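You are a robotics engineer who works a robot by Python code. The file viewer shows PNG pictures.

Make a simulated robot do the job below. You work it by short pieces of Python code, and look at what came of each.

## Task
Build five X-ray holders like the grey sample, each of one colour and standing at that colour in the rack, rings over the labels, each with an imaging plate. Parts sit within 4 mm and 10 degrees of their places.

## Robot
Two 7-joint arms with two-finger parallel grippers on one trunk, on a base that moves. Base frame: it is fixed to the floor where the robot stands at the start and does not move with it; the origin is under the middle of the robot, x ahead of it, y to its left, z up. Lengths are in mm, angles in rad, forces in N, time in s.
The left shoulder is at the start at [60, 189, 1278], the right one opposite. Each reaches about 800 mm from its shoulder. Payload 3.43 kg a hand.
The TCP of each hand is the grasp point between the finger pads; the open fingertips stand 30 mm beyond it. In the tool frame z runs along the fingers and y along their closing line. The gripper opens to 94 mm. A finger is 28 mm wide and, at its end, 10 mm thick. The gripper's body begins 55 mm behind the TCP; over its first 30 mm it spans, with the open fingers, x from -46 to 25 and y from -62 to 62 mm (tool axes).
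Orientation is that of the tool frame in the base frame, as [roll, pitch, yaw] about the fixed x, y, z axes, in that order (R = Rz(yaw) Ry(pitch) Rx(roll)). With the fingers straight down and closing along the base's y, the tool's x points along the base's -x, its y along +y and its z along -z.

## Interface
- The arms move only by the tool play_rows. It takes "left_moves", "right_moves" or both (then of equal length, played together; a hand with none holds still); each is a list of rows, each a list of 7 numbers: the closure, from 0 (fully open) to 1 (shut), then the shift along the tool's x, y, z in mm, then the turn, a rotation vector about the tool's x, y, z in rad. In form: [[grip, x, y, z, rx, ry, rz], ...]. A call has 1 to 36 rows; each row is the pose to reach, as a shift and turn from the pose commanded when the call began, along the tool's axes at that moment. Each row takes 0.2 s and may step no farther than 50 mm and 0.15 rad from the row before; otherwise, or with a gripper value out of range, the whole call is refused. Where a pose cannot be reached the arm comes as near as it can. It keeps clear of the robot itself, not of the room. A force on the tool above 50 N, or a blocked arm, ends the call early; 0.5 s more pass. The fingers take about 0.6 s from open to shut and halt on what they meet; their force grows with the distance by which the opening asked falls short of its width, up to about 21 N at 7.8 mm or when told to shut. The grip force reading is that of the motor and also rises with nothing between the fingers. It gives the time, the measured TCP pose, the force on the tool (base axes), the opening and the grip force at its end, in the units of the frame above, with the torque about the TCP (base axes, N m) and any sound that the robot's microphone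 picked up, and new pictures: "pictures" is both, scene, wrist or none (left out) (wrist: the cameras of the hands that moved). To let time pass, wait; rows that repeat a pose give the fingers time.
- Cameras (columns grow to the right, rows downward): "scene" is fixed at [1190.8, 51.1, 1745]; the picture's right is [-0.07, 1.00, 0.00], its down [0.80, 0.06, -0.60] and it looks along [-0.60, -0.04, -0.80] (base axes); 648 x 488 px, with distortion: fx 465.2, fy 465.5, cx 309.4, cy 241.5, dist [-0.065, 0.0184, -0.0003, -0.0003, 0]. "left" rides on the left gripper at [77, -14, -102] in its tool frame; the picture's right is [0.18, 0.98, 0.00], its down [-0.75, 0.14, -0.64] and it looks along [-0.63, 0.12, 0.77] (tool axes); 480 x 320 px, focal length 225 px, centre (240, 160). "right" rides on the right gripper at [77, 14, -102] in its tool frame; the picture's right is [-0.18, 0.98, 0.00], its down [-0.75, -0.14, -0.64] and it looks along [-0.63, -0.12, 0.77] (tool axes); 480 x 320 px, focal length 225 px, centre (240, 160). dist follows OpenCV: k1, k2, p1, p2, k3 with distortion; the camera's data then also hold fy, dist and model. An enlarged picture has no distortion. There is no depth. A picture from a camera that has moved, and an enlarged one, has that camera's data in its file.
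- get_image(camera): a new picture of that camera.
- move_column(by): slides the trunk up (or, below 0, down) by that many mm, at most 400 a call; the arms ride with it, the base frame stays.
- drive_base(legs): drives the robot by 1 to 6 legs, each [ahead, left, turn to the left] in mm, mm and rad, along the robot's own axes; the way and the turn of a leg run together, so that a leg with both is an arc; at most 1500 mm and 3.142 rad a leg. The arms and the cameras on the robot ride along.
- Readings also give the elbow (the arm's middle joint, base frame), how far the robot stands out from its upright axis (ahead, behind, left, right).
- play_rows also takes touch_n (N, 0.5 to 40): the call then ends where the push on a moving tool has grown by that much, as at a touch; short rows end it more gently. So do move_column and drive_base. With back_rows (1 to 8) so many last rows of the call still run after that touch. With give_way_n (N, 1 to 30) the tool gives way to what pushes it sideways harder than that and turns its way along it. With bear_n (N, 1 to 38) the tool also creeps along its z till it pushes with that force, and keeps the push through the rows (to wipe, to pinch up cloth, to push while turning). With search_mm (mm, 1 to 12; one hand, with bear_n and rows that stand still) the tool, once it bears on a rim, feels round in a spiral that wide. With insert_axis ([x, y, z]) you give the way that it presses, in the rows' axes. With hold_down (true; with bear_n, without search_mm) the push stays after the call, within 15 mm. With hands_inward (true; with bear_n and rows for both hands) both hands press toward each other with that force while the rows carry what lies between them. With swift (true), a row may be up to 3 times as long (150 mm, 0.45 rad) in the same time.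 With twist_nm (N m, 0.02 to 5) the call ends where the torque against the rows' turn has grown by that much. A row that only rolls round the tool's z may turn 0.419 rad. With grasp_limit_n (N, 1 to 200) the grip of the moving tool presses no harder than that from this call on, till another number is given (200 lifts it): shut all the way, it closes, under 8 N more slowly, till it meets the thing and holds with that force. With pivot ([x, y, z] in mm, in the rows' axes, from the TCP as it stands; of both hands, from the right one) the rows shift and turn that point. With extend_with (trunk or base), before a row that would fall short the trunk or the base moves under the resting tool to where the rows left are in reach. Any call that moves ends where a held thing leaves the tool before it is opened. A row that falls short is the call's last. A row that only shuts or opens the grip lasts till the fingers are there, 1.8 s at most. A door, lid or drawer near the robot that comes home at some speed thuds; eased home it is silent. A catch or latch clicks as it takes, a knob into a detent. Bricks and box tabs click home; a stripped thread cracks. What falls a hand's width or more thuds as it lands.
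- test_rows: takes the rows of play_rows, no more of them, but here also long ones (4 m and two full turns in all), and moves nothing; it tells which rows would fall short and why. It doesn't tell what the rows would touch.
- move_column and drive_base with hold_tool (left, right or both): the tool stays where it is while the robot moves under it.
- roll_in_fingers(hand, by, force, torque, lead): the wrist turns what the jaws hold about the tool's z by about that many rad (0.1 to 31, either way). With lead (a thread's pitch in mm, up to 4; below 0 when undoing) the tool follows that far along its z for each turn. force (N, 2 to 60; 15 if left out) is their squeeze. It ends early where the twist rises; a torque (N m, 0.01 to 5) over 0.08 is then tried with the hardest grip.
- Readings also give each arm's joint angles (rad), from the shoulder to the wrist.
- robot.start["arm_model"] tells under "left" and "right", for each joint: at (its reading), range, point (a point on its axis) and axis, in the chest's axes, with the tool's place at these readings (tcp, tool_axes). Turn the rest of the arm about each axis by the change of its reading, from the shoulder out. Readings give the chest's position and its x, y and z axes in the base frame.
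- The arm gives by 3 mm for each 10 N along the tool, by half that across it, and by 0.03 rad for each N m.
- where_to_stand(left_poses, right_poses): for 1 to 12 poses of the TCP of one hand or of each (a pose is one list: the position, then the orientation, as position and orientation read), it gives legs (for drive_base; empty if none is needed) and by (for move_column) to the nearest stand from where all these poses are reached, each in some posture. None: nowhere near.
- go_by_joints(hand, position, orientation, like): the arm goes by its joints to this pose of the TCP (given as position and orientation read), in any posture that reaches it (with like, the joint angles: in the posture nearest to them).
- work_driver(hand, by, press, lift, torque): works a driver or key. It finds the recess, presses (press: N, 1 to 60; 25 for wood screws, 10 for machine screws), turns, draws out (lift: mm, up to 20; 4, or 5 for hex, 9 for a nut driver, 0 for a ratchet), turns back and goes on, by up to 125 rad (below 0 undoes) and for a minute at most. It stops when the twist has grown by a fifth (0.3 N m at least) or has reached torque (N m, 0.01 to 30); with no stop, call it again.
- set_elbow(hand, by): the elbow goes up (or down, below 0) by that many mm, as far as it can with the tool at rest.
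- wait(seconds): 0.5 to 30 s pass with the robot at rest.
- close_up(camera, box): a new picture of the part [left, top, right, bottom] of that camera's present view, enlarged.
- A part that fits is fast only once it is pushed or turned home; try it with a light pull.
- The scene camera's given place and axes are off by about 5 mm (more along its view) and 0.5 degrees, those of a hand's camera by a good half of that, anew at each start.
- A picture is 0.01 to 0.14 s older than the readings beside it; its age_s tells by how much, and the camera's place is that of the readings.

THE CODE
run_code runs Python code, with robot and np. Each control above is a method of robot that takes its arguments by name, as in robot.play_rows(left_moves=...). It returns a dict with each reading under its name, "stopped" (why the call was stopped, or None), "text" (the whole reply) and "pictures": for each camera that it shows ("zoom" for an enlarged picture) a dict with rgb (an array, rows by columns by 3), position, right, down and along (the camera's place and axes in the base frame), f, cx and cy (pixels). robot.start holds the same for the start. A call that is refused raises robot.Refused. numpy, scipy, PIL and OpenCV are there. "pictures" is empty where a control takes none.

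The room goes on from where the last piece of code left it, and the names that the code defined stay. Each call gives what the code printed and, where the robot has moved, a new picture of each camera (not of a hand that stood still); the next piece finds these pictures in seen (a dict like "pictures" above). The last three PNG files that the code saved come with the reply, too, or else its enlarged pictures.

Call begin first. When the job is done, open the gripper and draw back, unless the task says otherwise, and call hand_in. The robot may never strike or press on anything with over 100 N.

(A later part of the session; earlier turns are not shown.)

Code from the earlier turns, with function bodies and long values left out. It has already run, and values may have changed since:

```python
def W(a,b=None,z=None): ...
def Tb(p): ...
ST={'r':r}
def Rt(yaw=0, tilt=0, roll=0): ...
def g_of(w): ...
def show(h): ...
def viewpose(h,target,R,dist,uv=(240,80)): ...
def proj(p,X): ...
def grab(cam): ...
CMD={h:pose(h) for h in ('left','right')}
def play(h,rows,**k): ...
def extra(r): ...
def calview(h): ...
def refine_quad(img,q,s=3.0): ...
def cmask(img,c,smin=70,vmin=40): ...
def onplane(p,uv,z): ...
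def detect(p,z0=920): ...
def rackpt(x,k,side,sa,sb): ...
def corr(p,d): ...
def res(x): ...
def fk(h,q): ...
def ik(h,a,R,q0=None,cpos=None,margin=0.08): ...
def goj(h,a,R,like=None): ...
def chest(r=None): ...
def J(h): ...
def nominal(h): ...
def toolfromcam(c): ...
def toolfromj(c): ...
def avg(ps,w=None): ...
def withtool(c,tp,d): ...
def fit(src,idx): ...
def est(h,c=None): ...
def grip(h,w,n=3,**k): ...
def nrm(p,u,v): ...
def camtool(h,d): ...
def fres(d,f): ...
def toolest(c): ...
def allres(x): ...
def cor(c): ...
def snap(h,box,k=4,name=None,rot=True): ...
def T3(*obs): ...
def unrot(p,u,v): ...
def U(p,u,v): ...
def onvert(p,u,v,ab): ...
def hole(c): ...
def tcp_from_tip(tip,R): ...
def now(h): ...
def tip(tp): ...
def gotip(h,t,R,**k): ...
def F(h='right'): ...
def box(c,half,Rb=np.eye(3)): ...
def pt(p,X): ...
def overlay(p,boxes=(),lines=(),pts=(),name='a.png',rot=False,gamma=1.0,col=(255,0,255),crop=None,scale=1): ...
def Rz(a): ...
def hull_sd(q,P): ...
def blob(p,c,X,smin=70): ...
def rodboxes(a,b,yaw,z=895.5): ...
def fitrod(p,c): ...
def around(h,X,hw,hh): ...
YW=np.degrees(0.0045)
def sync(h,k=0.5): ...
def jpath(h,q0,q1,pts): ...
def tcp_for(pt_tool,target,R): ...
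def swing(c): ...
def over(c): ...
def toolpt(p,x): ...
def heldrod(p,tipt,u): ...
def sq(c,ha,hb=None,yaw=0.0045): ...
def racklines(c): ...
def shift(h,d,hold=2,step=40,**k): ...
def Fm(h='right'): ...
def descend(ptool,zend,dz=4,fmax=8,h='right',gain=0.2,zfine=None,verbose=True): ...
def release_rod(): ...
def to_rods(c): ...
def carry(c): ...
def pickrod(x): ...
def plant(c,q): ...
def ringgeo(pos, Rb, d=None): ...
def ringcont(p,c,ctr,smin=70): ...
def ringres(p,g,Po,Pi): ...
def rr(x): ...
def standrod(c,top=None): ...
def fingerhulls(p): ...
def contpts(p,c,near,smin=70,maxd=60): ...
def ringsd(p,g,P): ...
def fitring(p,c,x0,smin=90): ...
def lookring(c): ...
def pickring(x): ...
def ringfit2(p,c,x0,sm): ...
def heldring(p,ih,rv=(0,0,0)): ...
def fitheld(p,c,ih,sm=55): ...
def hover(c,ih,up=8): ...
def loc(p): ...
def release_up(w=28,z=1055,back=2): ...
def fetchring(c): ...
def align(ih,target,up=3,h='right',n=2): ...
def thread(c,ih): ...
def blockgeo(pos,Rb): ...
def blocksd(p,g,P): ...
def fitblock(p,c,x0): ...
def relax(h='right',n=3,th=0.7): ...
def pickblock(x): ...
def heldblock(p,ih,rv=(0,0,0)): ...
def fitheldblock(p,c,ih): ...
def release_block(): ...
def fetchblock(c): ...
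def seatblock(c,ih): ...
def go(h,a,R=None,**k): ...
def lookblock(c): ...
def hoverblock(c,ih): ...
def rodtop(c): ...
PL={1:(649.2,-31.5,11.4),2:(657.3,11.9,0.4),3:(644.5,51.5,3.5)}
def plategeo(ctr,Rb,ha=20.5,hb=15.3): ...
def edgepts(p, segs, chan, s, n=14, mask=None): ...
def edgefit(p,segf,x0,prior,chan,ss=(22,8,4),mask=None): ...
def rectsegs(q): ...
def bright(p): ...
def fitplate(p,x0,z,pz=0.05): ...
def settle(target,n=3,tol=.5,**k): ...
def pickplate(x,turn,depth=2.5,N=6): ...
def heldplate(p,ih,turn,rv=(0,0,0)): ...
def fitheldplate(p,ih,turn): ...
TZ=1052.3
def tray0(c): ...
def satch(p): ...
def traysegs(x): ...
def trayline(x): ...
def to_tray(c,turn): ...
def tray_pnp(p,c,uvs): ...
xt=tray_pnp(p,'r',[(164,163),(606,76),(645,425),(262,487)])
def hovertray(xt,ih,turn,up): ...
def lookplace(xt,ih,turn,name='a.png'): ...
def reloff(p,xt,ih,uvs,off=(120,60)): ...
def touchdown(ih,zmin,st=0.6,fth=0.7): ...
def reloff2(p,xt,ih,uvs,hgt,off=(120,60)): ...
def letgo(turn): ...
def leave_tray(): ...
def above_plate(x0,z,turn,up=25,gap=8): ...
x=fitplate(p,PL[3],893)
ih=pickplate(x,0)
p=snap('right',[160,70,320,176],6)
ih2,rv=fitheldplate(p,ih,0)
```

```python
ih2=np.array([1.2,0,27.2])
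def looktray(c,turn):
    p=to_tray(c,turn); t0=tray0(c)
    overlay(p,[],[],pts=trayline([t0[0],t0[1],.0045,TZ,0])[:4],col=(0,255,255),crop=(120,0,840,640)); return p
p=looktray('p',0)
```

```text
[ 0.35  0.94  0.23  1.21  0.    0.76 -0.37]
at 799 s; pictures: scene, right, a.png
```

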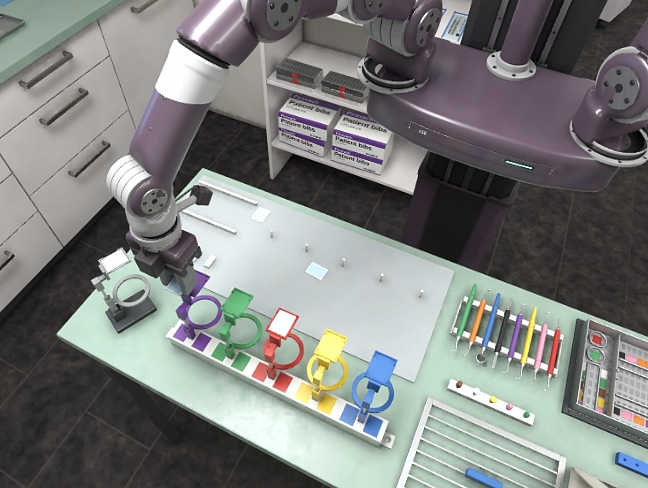

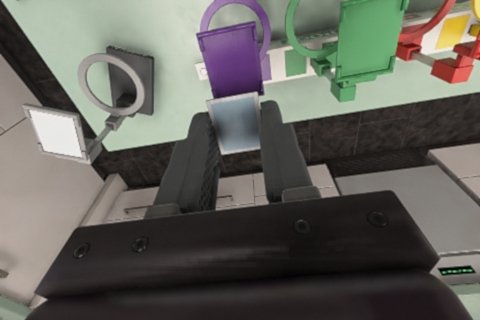

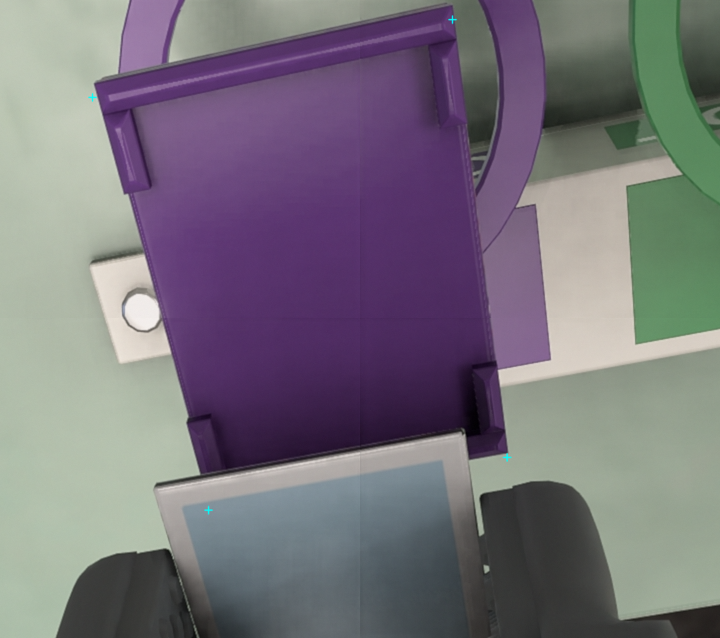

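```python
xt=tray_pnp(p,'p',np.array([(95,84),(453,9),(507,451)])+[120,0])
def approach(xt,ih,turn,up=6.2):
    hovertray(xt,ih,turn,18); hovertray(xt,ih,turn,10)
    d=xt[[0,1,3]]-toolpt(now('right'),ih); shift('right',[.5*d[0],.5*d[1],d[2]+up],hold=3,touch_n=2); print(Fm())
def lookplace(xt,ih,turn,name='a.png'):
    p=snap('right',[160,60,320,166],6); print('plate at',toolpt(p,ih),'tray',xt[[0,1,3]])
    im=overlay(p,[],[],pts=trayline(xt)[:4],col=(0,255,255),gamma=.6,crop=(120,60,840,600),name=name); return p
approach(xt,ih2,0); p=lookplace(xt,ih2,0)
```

```text
p tray [ 788.04  133.77 1051.94] [-0.08 -0.61] 0.8
[-0.05  0.35 -0.13]
plate at [ 788.23  133.71 1058.6 ] tray [ 788.04  133.77 1051.94]
at 801 s; pictures: scene, right, a.png
```

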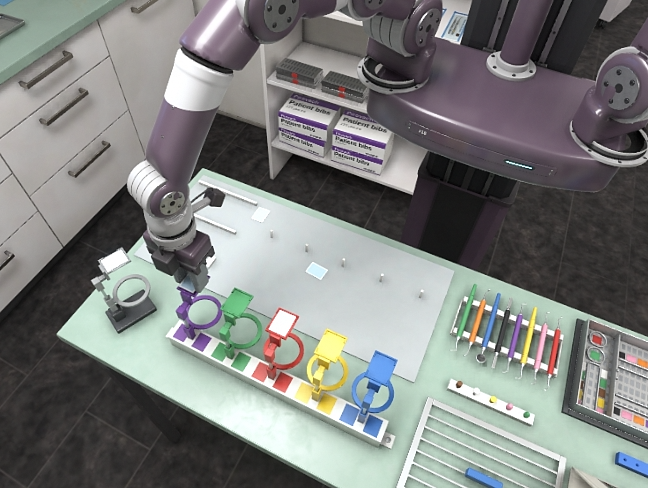

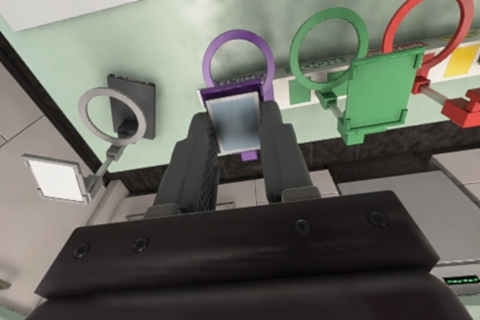

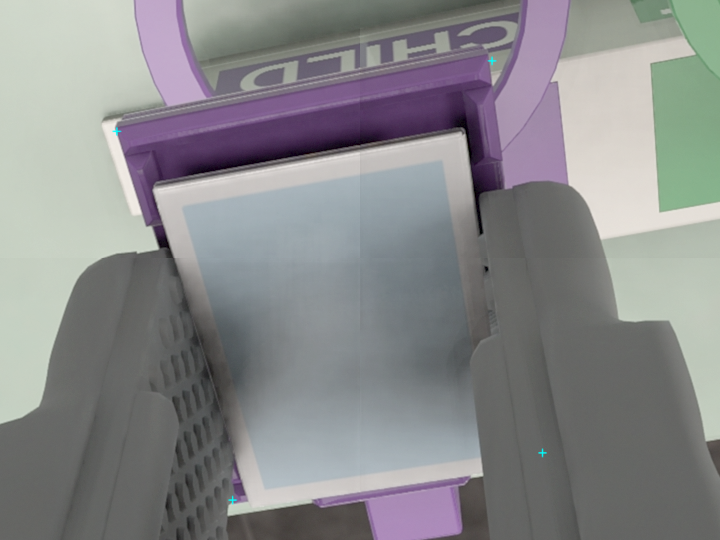

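```python
d=reloff(p,xt,ih2,[(115,128),(489,57)])
shift('right',[d[0],d[1],-1],hold=3)
touchdown(ih2,1052.5)
p=lookplace(xt,ih2,0)
```

```text
tray - plate [-0.59 -0.1  -6.66]
1056.3 [ 0.08 -0.01 -0.43]
1055.7 [ 0.02  0.13 -0.02]
1055.1 [-0.28  0.21  2.12]
plate at [ 787.08  132.92 1056.16] tray [ 788.04  133.77 1051.94]
at 806 s; pictures: scene, a.png
```

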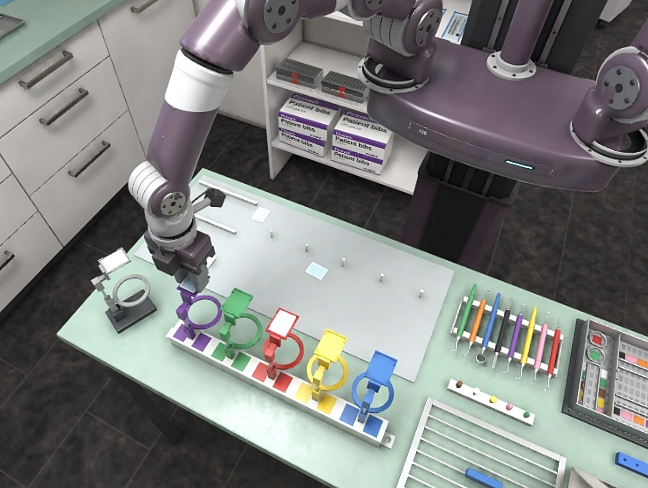

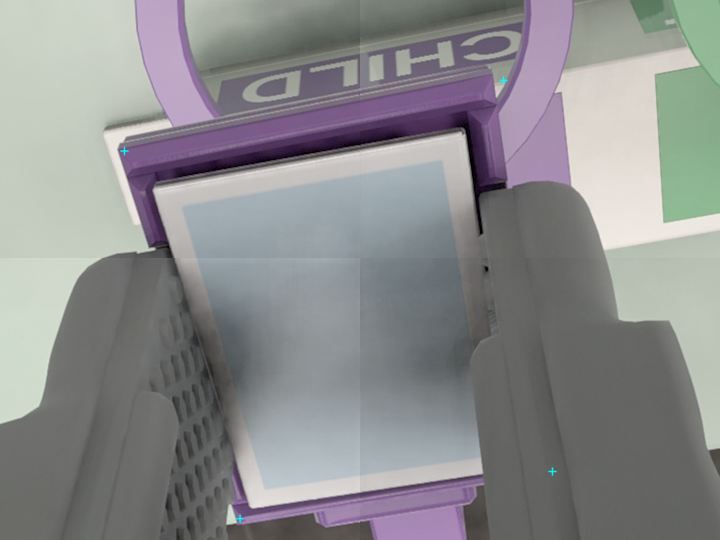

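```python
d=reloff(p,xt,ih2,[(118,148),(494,76)])
shift('right',[d[0],d[1],.6],hold=3); print(Fm())
letgo(0)
p=snap('right',[160,30,320,136],6); overlay(p,crop=(120,0,840,640));
```

```text
tray - plate [ 0.46  0.16 -4.22]
[-0.47  0.    2.18]
38.5 [ 0.   -0.14 -0.07]
at 810 s; pictures: scene, right, a.png
```

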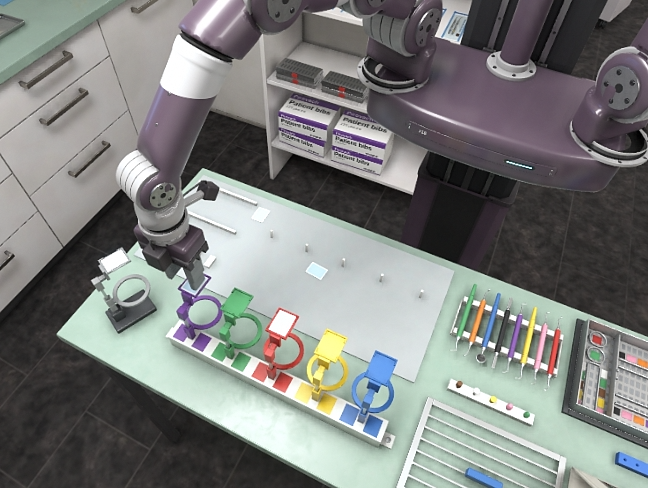

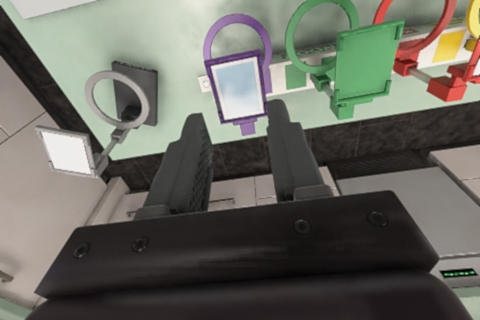

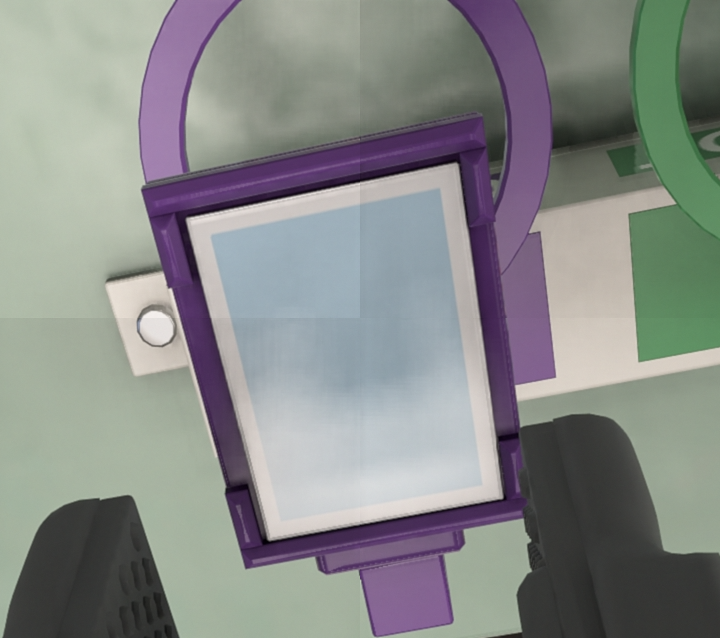

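```python
leave_tray()
gotip('right',[575,272,990],Rt(0,0),grip=g_of(60)); gotip('right',[575,272,935],Rt(0,0)); sync('right'); print(J('right'))
M1=snap('right',[160,20,320,126],6,'a.png',False)
```

```text
[ 0.16  0.81  0.78  1.83  0.   -0.28 -0.17]
at 815 s; pictures: scene, right, a.png
```

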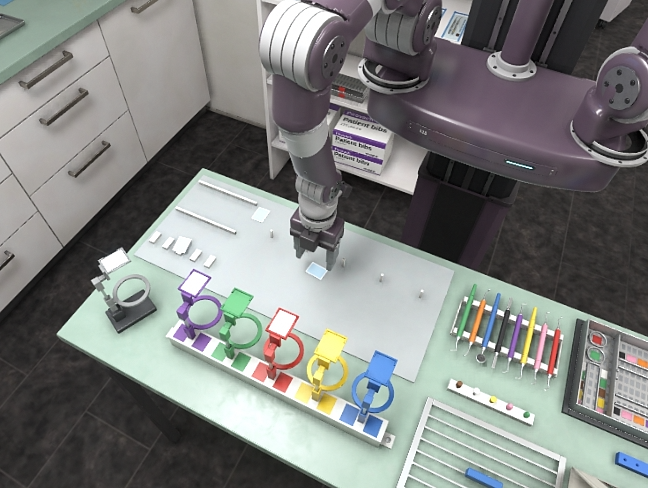

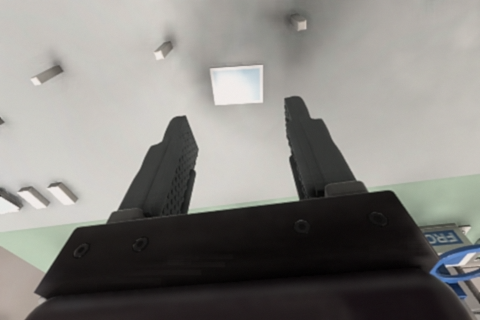

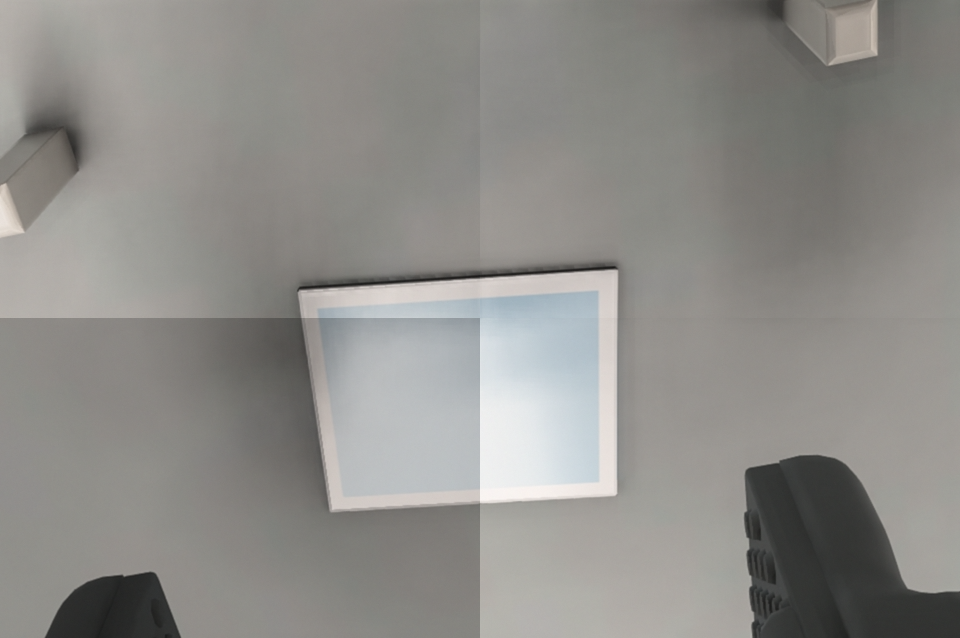

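```python
X=onplane(M1,[(298,291),(618,270),(617,495),(331,513)],885.7); print(X.mean(0),np.linalg.norm(X-np.roll(X,-1,0),axis=1))
yw=np.degrees(np.arctan2(*(X[1]-X[0]+X[2]-X[3])[[1,0]])); print(yw)
x=fitplate(M1,[*X.mean(0)[:2],yw],885.7)
def pickflat(x,turn,N=8,press=1.5,gap=9):
    w=(41 if turn else 30.6)
    R=Rt(np.degrees(x[2])+turn,0); t=np.array([x[0],x[1],x[3]-1.2])
    gotip('right',t+[0,0,35],R,grip=g_of(w+gap)); sync('right'); gotip('right',t+[0,0,10],R); sync('right')
    r=gotip('right',t+[0,0,3],R,touch_n=3); assert not r['stopped']
    settle(t+[0,0,3],n=2,touch_n=3)
    for i in range(12):
        shift('right',[0,0,-.6],hold=4); f=Fm()
        if f[2]>press: break
    print('down',tip(now('right')['tp']),f,Tb(ST['r']['right_torque']))
    play('right',[[g_of(w+3),0,0,0,0,0,0]]*3)
    grip('right',0,6,grasp_limit_n=N); show('right'); print(Fm())
    tp=now('right')['tp']; ih=tp[1].T@(W(x[0],x[1],x[3])-tp[0]); print('in hand',ih); ih[1]=0; ih[2]=28.9
    shift('right',[0,0,4],step=1,hold=1); show('right'); return ih
ih=pickflat(x,-90)
p=snap('right',[160,70,320,176],6,'a.png',False)
```

```text
[569.27 271.76 885.7 ] [40.79 30.63 40.62 30.8 ]
83.27261288273813
plate [569.13 271.63 885.69] 83.12 [14, 14, 14, 13] 0.66
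  off [-0.66  1.73 -0.4 ]
  off [-1.2  -0.32  0.35]
down [567.31 272.31 884.33] [-0.21  0.3   1.99] [ 0.03 -0.04  0.  ]
right pos [567.12 272.23 914.1 ] z [ 0.  0. -1.] y [0.12 0.99 0.  ] F [-0.45  0.03  1.1 ] w 40.4 gf 7.4 t 827.2
[-0.02 -0.01  2.12]
in hand [-1.93 -0.15 28.63]
right pos [567.3  272.84 918.9 ] z [ 0.  0. -1.] y [0.12 0.99 0.  ] F [ 0.47 -0.89  1.1 ] w 40.4 gf 7.4 t 828.3
at 828 s; pictures: scene, right, a.png
```

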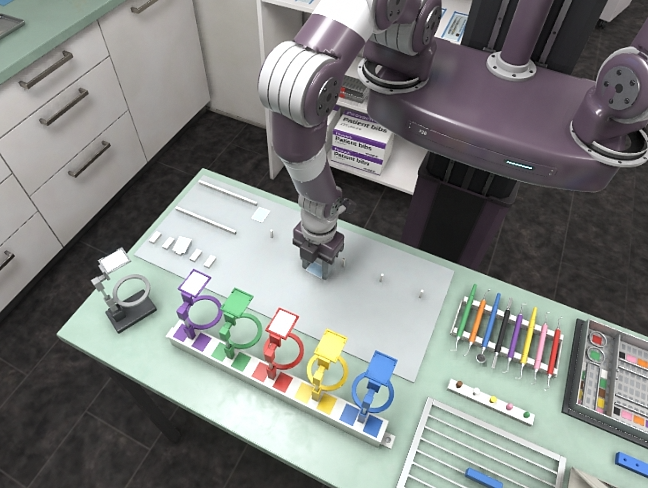

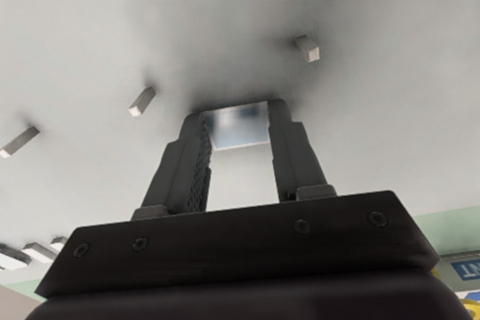

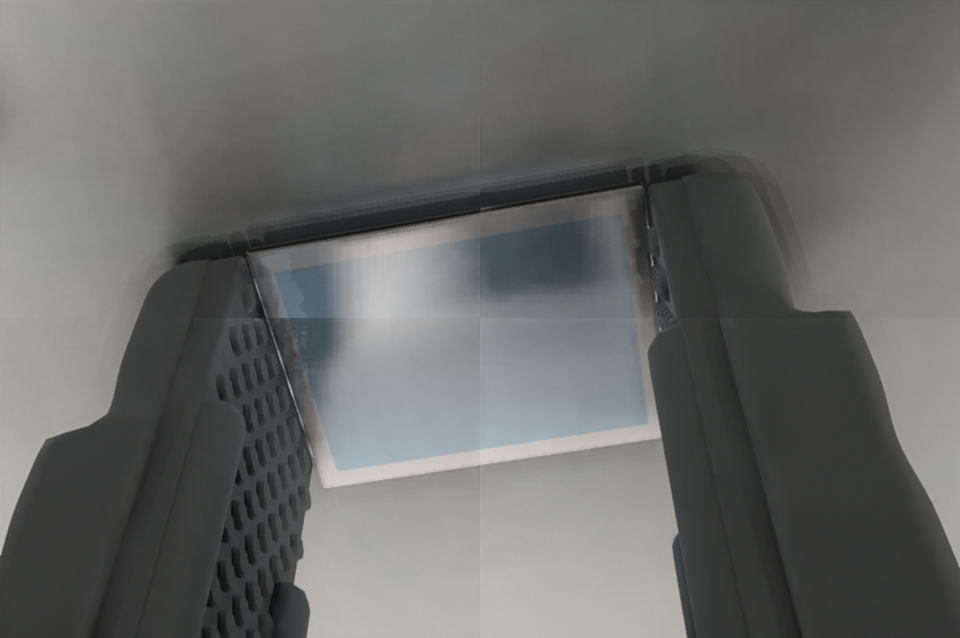

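```python
shift('right',[0,0,45],step=10,hold=1); show('right')
p=snap('right',[160,70,320,176],6); ih2,rv=fitheldplate(p,ih,-90)
overlay(p,[],[heldplate(p,ih2,-90,rv)],col=(255,0,0),gamma=.7,crop=(200,140,720,520),name='b.png')
assert ST['r']['right_gripper_width']>39
def to_tray(c,turn):
    R=Rt(YW+turn,0); t=tip(CMD['right']); t0=tray0(c)
    gotip('right',[max(t[0],590),t[1],990],CMD['right'][1],step=25)
    gotip('right',[690,max(min(t[1],t0[1]),150),1085],R,step=25,rstep=.1); gotip('right',[700,t0[1],1085],R,step=25)
    off=Tb(R@[-28,0,0]); gotip('right',t0+off+[0,0,30],R,step=25); sync('right'); print(J('right'),ST['r']['right_gripper_width'])
    return snap('right',[160,17,320,123],6)
p=looktray('y',-90)
```

```text
right pos [568.14 273.18 962.6 ] z [ 0.  0. -1.] y [0.12 0.99 0.  ] F [ 0.04 -0.09  0.2 ] w 40.4 gf 7.4 t 829.7
held plate [-0.99  0.   28.92] [-0.17 -0.17 -0.12] [11, 0, 14, 0] 0.08
[-0.14  0.82  0.22  1.55  0.    0.55  1.7 ] 40.4
at 838 s; pictures: scene, right, b.png, a.png
```

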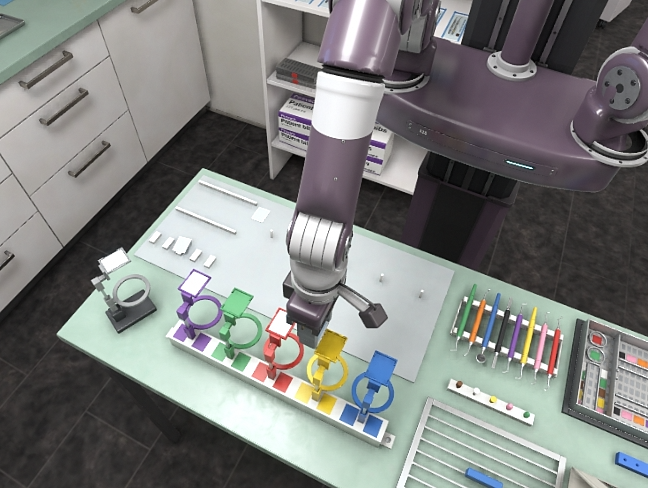

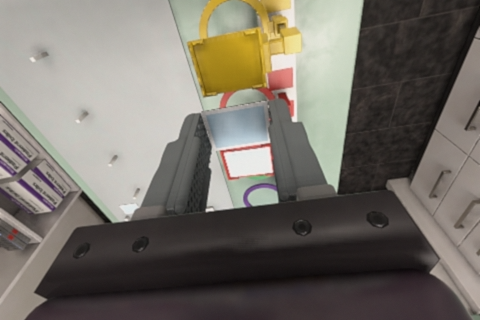

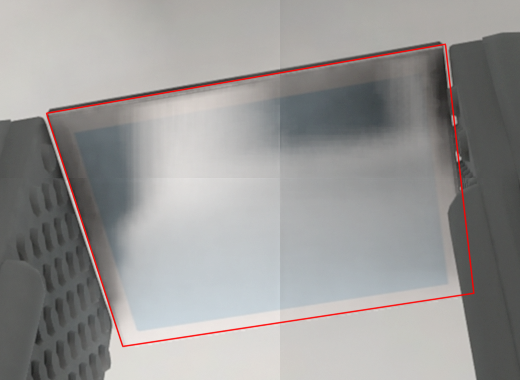

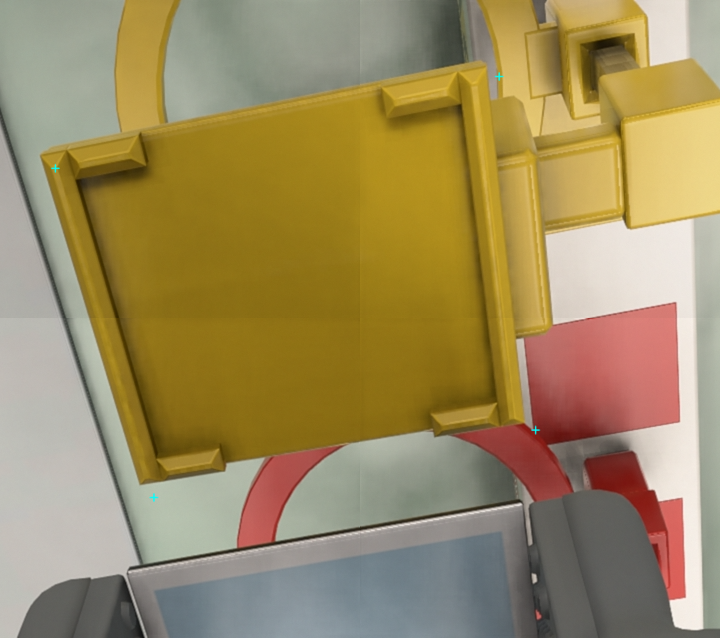

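```python
xt=tray_pnp(p,'y',np.array([(40,157),(486,67),(523,423),(141,484)])+[120,0])
approach(xt,ih2,-90,up=5.0); p=lookplace(xt,ih2,-90)
```

```text
y tray [ 786.43  398.79 1051.91] [ 0.02 -0.87] 1.4
[-0.1   0.   -0.03]
plate at [ 786.42  398.5  1056.33] tray [ 786.43  398.79 1051.91]
at 841 s; pictures: scene, right, a.png
```

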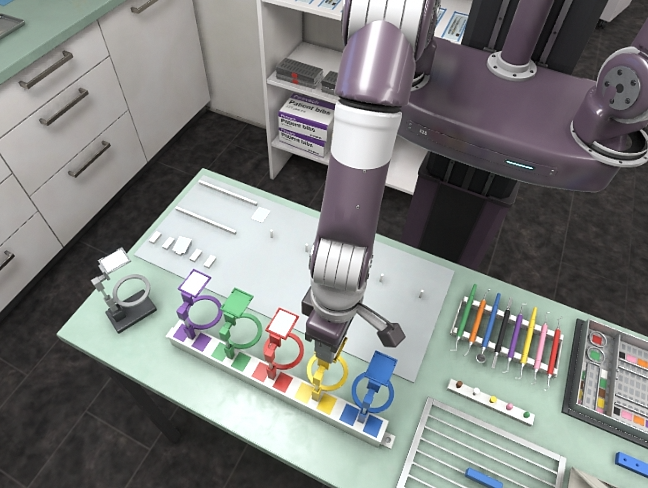

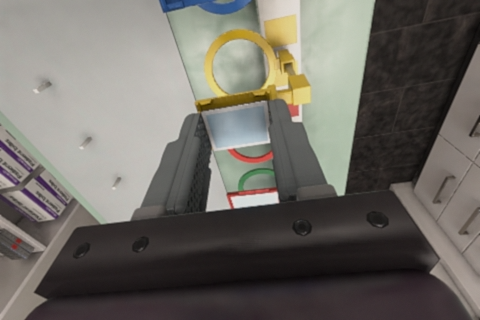

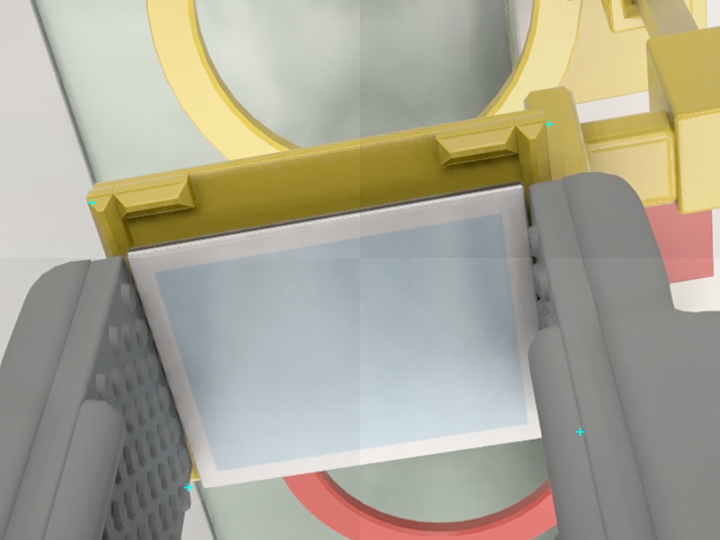

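```python
d=reloff(p,xt,ih2,[(86,199),(546,119)])
shift('right',[d[0],d[1],0],hold=3)
touchdown(ih2,1052.5,st=.5)
p=lookplace(xt,ih2,-90)
```

```text
tray - plate [-0.36  0.85 -4.42]
1056.5 [-0.02  0.14 -0.09]
1056.0 [0.07 0.16 0.05]
1055.5 [-0.36 -0.19  1.65]
plate at [ 787.08  399.01 1054.24] tray [ 786.43  398.79 1051.91]
at 846 s; pictures: scene, a.png
```

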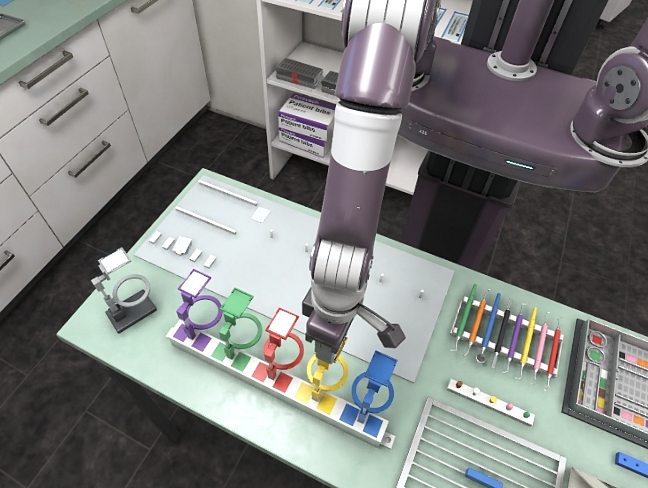

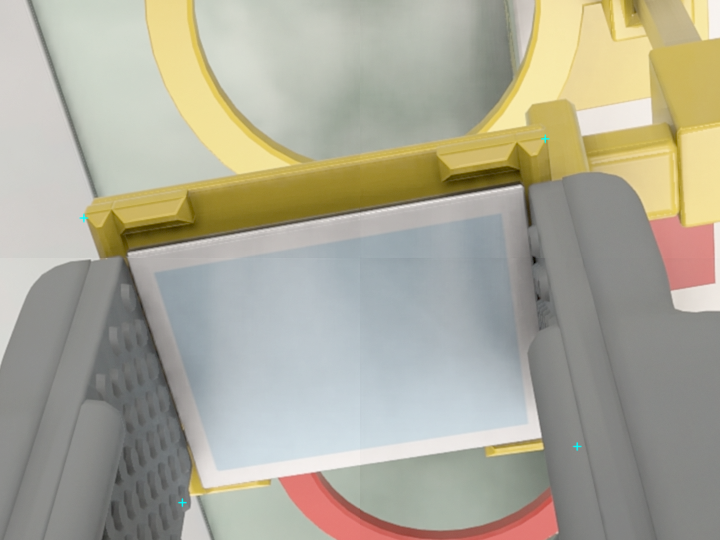

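```python
d=reloff2(p,xt,ih2,[(84,214),(547,135)],2.9)
assert np.hypot(d[0],d[1])<1
shift('right',[.7*d[0],.7*d[1],.5],hold=3); print(Fm())
letgo(-90)
p=snap('right',[160,30,320,136],6); overlay(p,crop=(160,120,760,600));
```

```text
tray - plate [-0.54 -0.09 -2.9 ]
[-0.3  -0.21  0.14]
48.2 [ 0.24  0.04 -0.34]
at 850 s; pictures: scene, right, a.png
```

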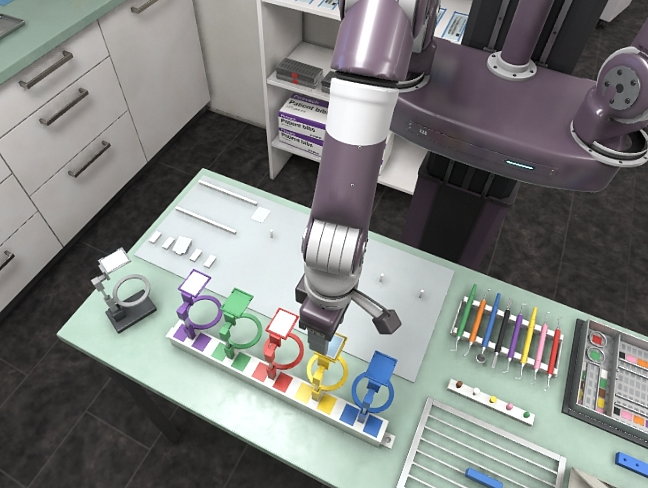

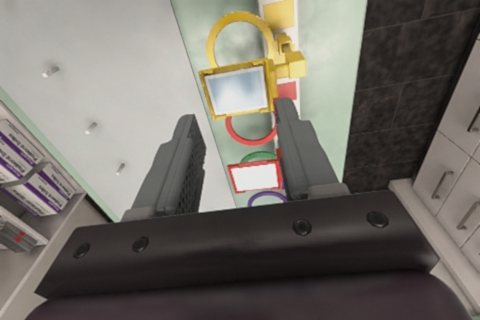

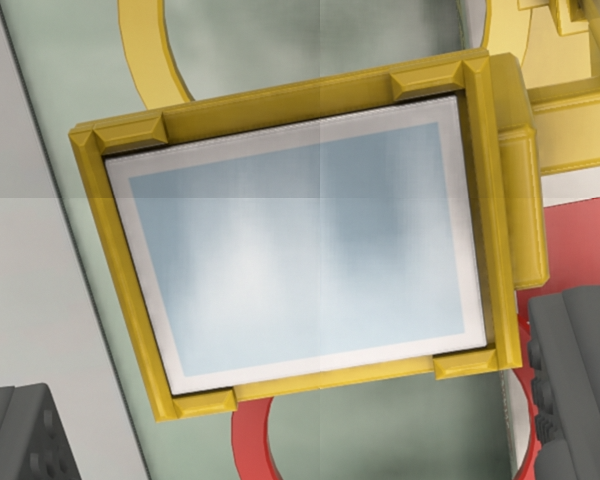

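```python
leave_tray()
gotip('right',[580,120,1000],Rt(0,0),grip=g_of(39.6)); gotip('right',[487,81.5,960],Rt(0,0)); sync('right'); gotip('right',[487,81.5,925],Rt(0,0)); sync('right'); print(J('right'))
M2=snap('right',[160,17,320,123],6); x=fitplate(M2,[485,81.7,1],885.7)
fp=[plategeo([x[0],x[1],892]+Rz(x[2])@[0,s_*24.8,0],Rz(x[2]),14,5) for s_ in(-1,1)]
overlay(M2,[],[plategeo([x[0],x[1],x[3]],Rz(x[2]))]+fp,col=(255,0,0));
```

```text
[ 1.01  0.97  0.58  1.81  0.01 -0.22 -1.03]
plate [483.66  81.3  885.7 ] 1.43 [14, 12, 14, 14] 0.71
at 860 s; pictures: scene, right, a.png
```

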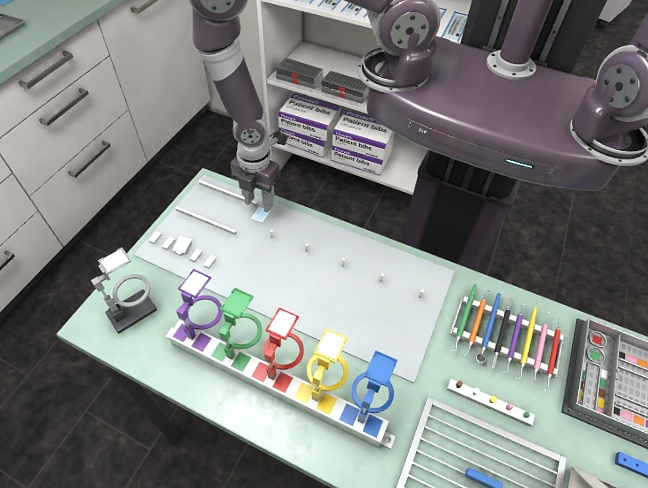

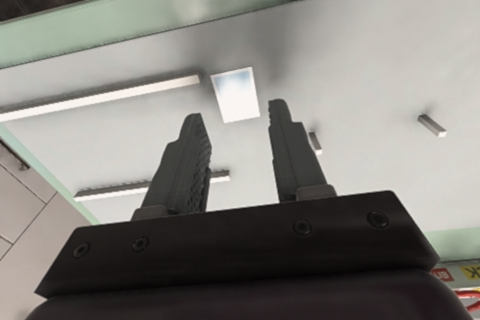

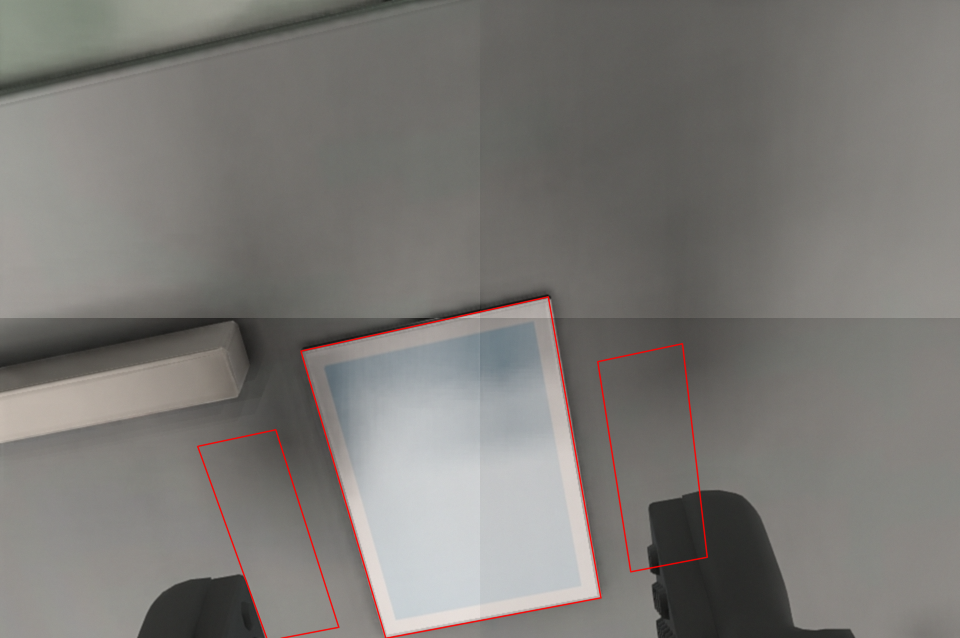

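```python
x[0]=484.3
ih=pickflat(x,0)
assert ST['r']['right_gripper_width']>29
shift('right',[0,0,45],step=10,hold=1); show('right')
p=snap('right',[160,70,320,176],6); ih2,rv=fitheldplate(p,ih,0)
overlay(p,[],[heldplate(p,ih2,0,rv)],col=(255,0,0),gamma=.7,crop=(220,100,700,560),name='b.png')
assert ST['r']['right_gripper_width']>29
p=looktray('b',0)
```

```text
off [-0.67  0.53  0.6 ]
  off [-0.51 -0.19  0.19]
down [483.97  80.45 884.59] [0.84 0.09 1.76] [ 0.05 -0.04  0.  ]
right pos [483.89  80.32 914.2 ] z [-0.  0. -1.] y [-0.02  1.    0.  ] F [ 0.65 -0.27  0.3 ] w 30.4 gf 8.2 t 873.8
[-0.03 -0.01  0.17]
in hand [-0.29  0.6  29.28]
right pos [486.6   80.57 917.7 ] z [-0.  0. -1.] y [-0.03  1.    0.  ] F [ 0.97 -0.25  0.4 ] w 30.4 gf 7.4 t 875.1
right pos [486.34  80.14 962.8 ] z [-0.  0. -1.] y [-0.02  1.    0.  ] F [-0.46 -0.19 -0.1 ] w 30.4 gf 8.0 t 876.5
held plate [ 0.21  0.12 28.94] [-0.05  0.03 -0.06] [0, 13, 1, 14] 0.1
[-0.36  0.98  0.15  1.27  0.    0.74  0.35] 30.4
at 886 s; pictures: scene, right, b.png, a.png
```

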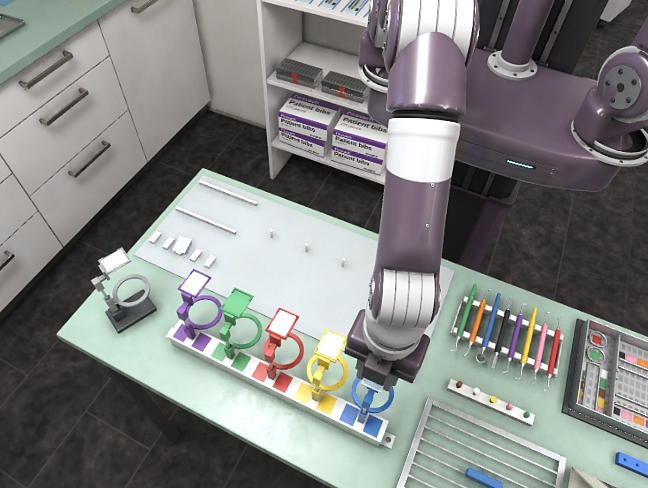

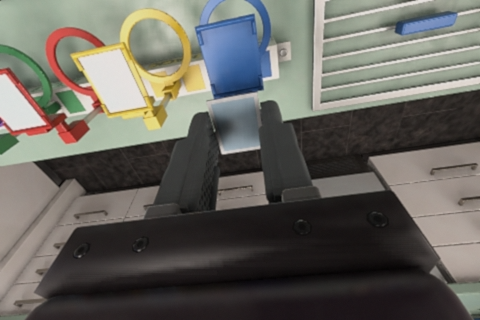

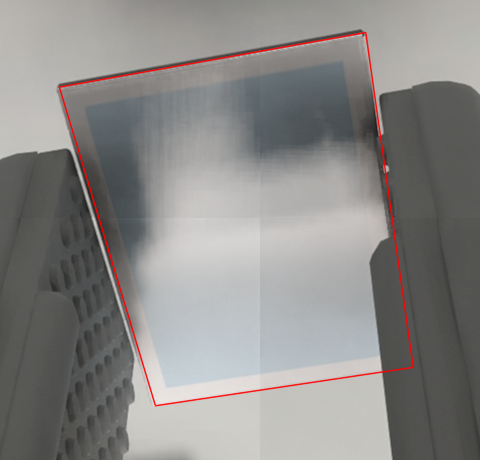

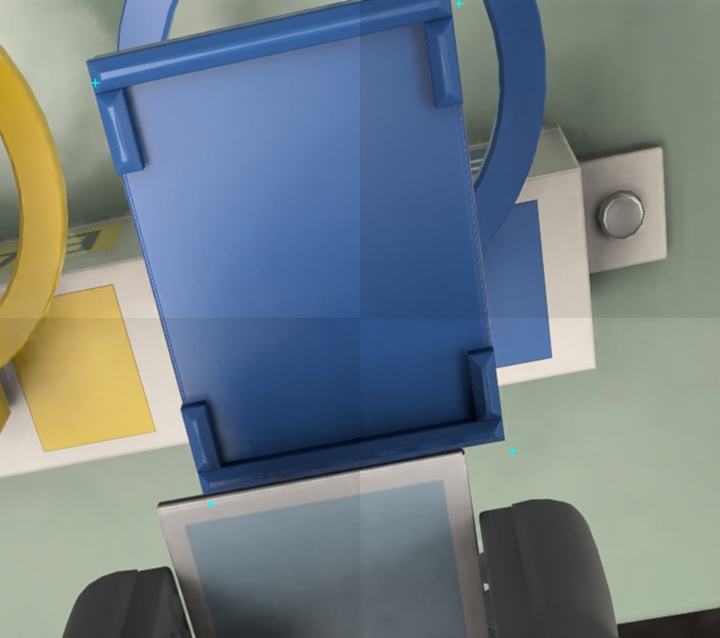

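```python
ih2[1]=0
xt=tray_pnp(p,'b',np.array([(87,64),(504,440),(204,494)])+[120,0])
approach(xt,ih2,0,up=4.8); p=lookplace(xt,ih2,0)
```

```text
b tray [ 785.79  485.02 1052.18] [-0.07 -0.29] 0.8
[ 0.02 -0.    0.06]
plate at [ 785.64  485.04 1057.44] tray [ 785.79  485.02 1052.18]
at 889 s; pictures: scene, right, a.png
```

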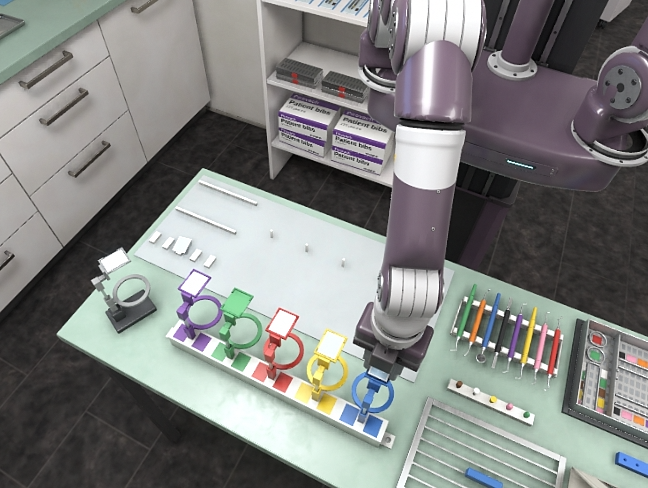

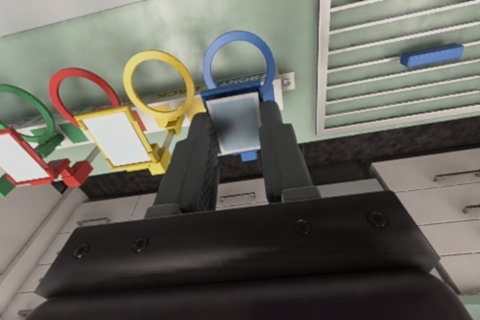

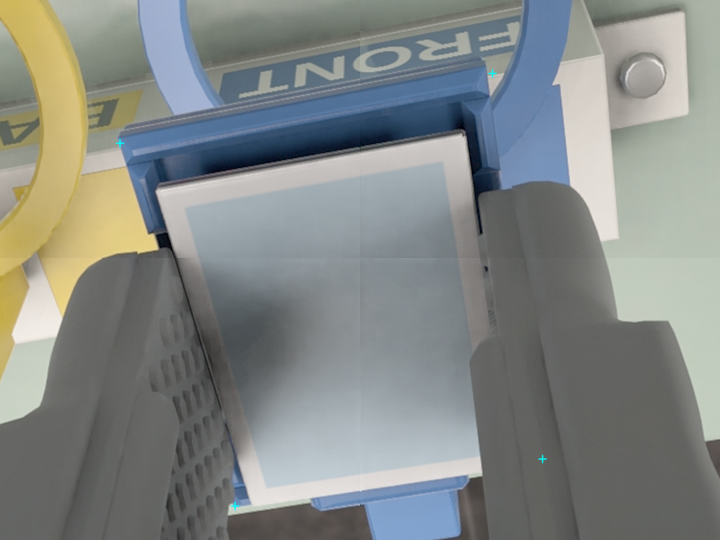

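```python
d=reloff(p,xt,ih2,[(119,138),(487,68)])
shift('right',[d[0],d[1],-1],hold=3)
touchdown(ih2,1052.0,st=.5)
p=lookplace(xt,ih2,0)
```

```text
tray - plate [-0.44 -0.22 -5.26]
1055.5 [ 0.16 -0.07  0.12]
1055.0 [ 0.05 -0.1  -0.27]
1054.5 [-0.22 -0.1   0.12]
1054.0 [-0.1   0.16 -0.12]
1053.5 [-0.11 -0.05  0.09]
1053.0 [-0.   -0.21  0.05]
1052.5 [-0.17  0.15  0.28]
1052.0 [-0.43 -0.03  1.78]
plate at [ 784.48  485.94 1053.14] tray [ 785.79  485.02 1052.18]
at 900 s; pictures: scene, right, a.png
```

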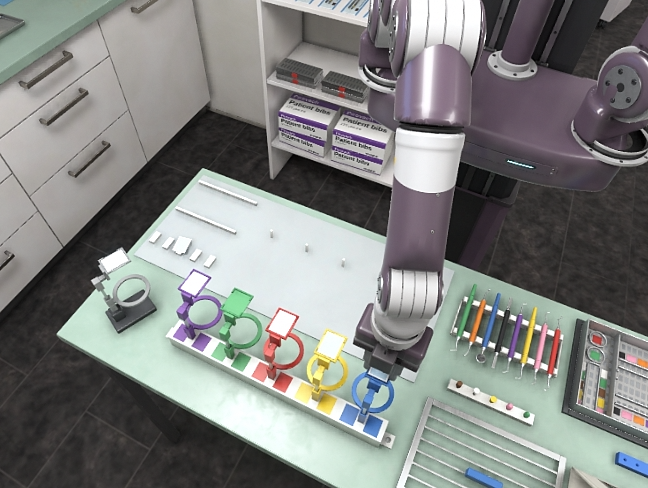

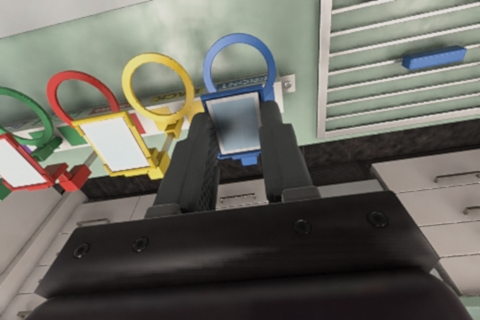

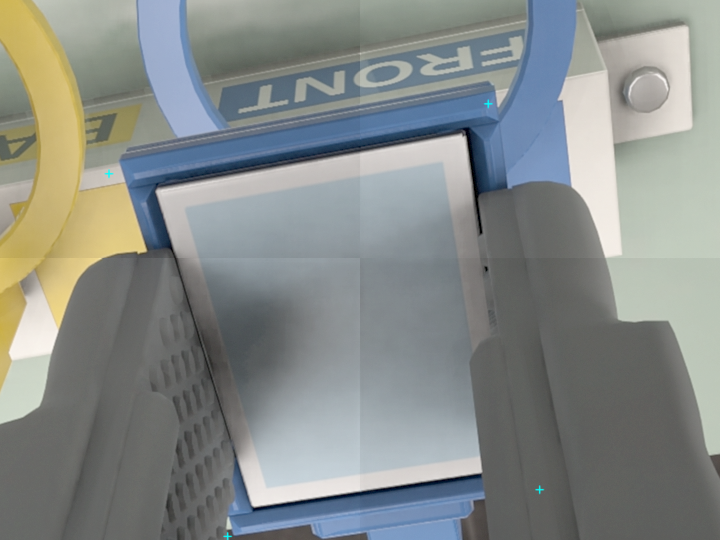

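```python
shift('right',[0,0,.5],hold=2)
letgo(0)
p=snap('right',[160,30,320,136],6); overlay(p,crop=(220,80,700,620),name='b.png')
leave_tray()
gotip('right',[650,60,1030],Rt(0,0))
p=above_plate(PL[1],893,0,gap=6); x=fitplate(p,PL[1],893)
fp=[plategeo([x[0],x[1],892]+Rz(x[2])@[0,s_*23.3,0],Rz(x[2]),14,5) for s_ in(-1,1)]
overlay(p,[],[plategeo([x[0],x[1],x[3]],Rz(x[2]))]+fp,col=(255,0,0),crop=(60,200,840,638)); M3=p
```

```text
38.5 [0.04 0.05 0.13]
[ 0.84  1.28  0.28  1.15  0.    0.43 -1.05]
plate [647.63 -30.81 893.02] 11.35 [4, 14, 14, 14] 0.24
at 912 s; pictures: scene, right, b.png, a.png
```

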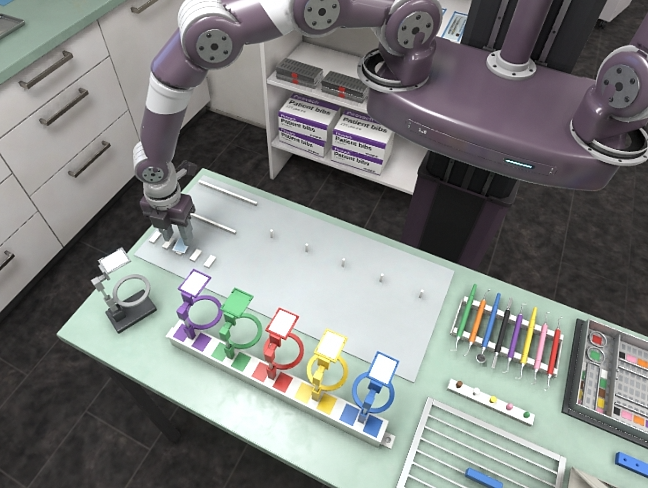

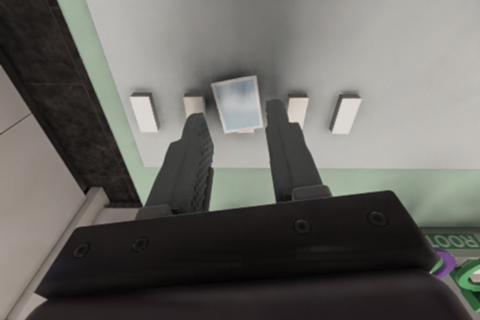

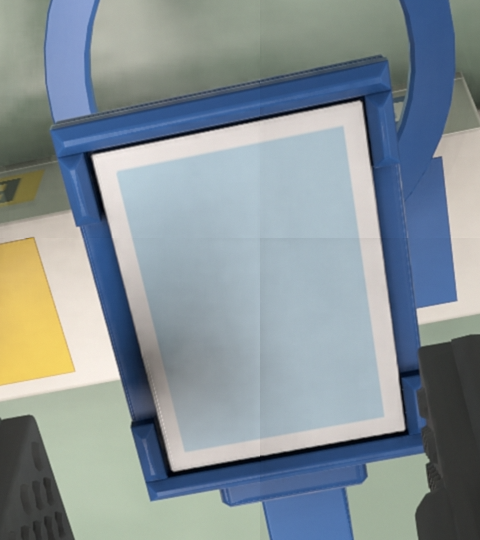

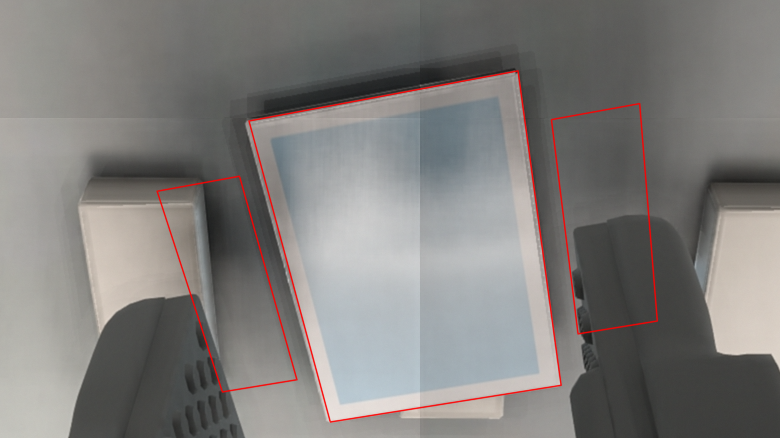

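```python
x=np.array([648.3,-31.0,np.radians(11.4),893.0]); R=Rt(11.4,0); t=np.array([x[0],x[1],895.0])
gotip('right',t+[0,0,7],R); sync('right')
r=gotip('right',t,R,touch_n=3); assert not r['stopped']
settle(t,n=2,touch_n=3)
for i in range(9):
    shift('right',[0,0,-.6],hold=4); f=Fm(); z=tip(now('right')['tp'])[2]; print(round(z,1),f)
    if f[2]>1.2 or z<891.0: break
play('right',[[g_of(33),0,0,0,0,0,0]]*3)
grip('right',0,6,grasp_limit_n=8); show('right'); print(Fm())
tp=now('right')['tp']; ih=tp[1].T@(W(x[0],x[1],x[3])-tp[0]); print('in hand',ih); ih[1]=0
shift('right',[0,0,4],step=1,hold=1); assert ST['r']['right_gripper_width']>29
shift('right',[0,0,40],step=10,hold=1); show('right')
p=snap('right',[160,70,320,176],6); ih2,rv=fitheldplate(p,ih,0); ih2[1]=0
overlay(p,[],[heldplate(p,ih2,0,rv)],col=(255,0,0),gamma=.7,crop=(220,100,700,560),name='b.png')
assert ST['r']['right_gripper_width']>29
p=looktray('g',0)
```

```text
off [ 0.07  1.04 -0.29]
  off [-0.31 -0.07  0.  ]
895.0 [-0.08 -0.38  0.52]
894.8 [ 0.3   0.06 -0.14]
894.4 [ 0.18  0.04 -0.03]
893.3 [-0.07 -0.16  0.13]
893.2 [-0.29  0.17  0.01]
892.5 [-0.26 -0.47  0.76]
892.5 [-0.59 -0.03  1.38]
right pos [649.57 -30.42 921.8 ] z [ 0.   -0.01 -1.  ] y [-0.2   0.98 -0.01] F [1.16 1.12 3.3 ] w 30.4 gf 8.0 t 924.5
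[0.55 0.41 2.39]
in hand [ 0.44  0.19 28.89]
right pos [648.53 -31.06 964.6 ] z [ 0. -0. -1.] y [-0.2   0.98 -0.01] F [ 0.56 -0.31 -0.5 ] w 30.4 gf 8.3 t 927.5
held plate [ 0.95  0.05 29.02] [ 0.11  0.33 -0.22] [0, 3, 1, 14] 0.03
[ 0.17  0.88  0.24  1.36 -0.01  0.65 -0.18] 30.4
at 934 s; pictures: scene, right, b.png, a.png
```

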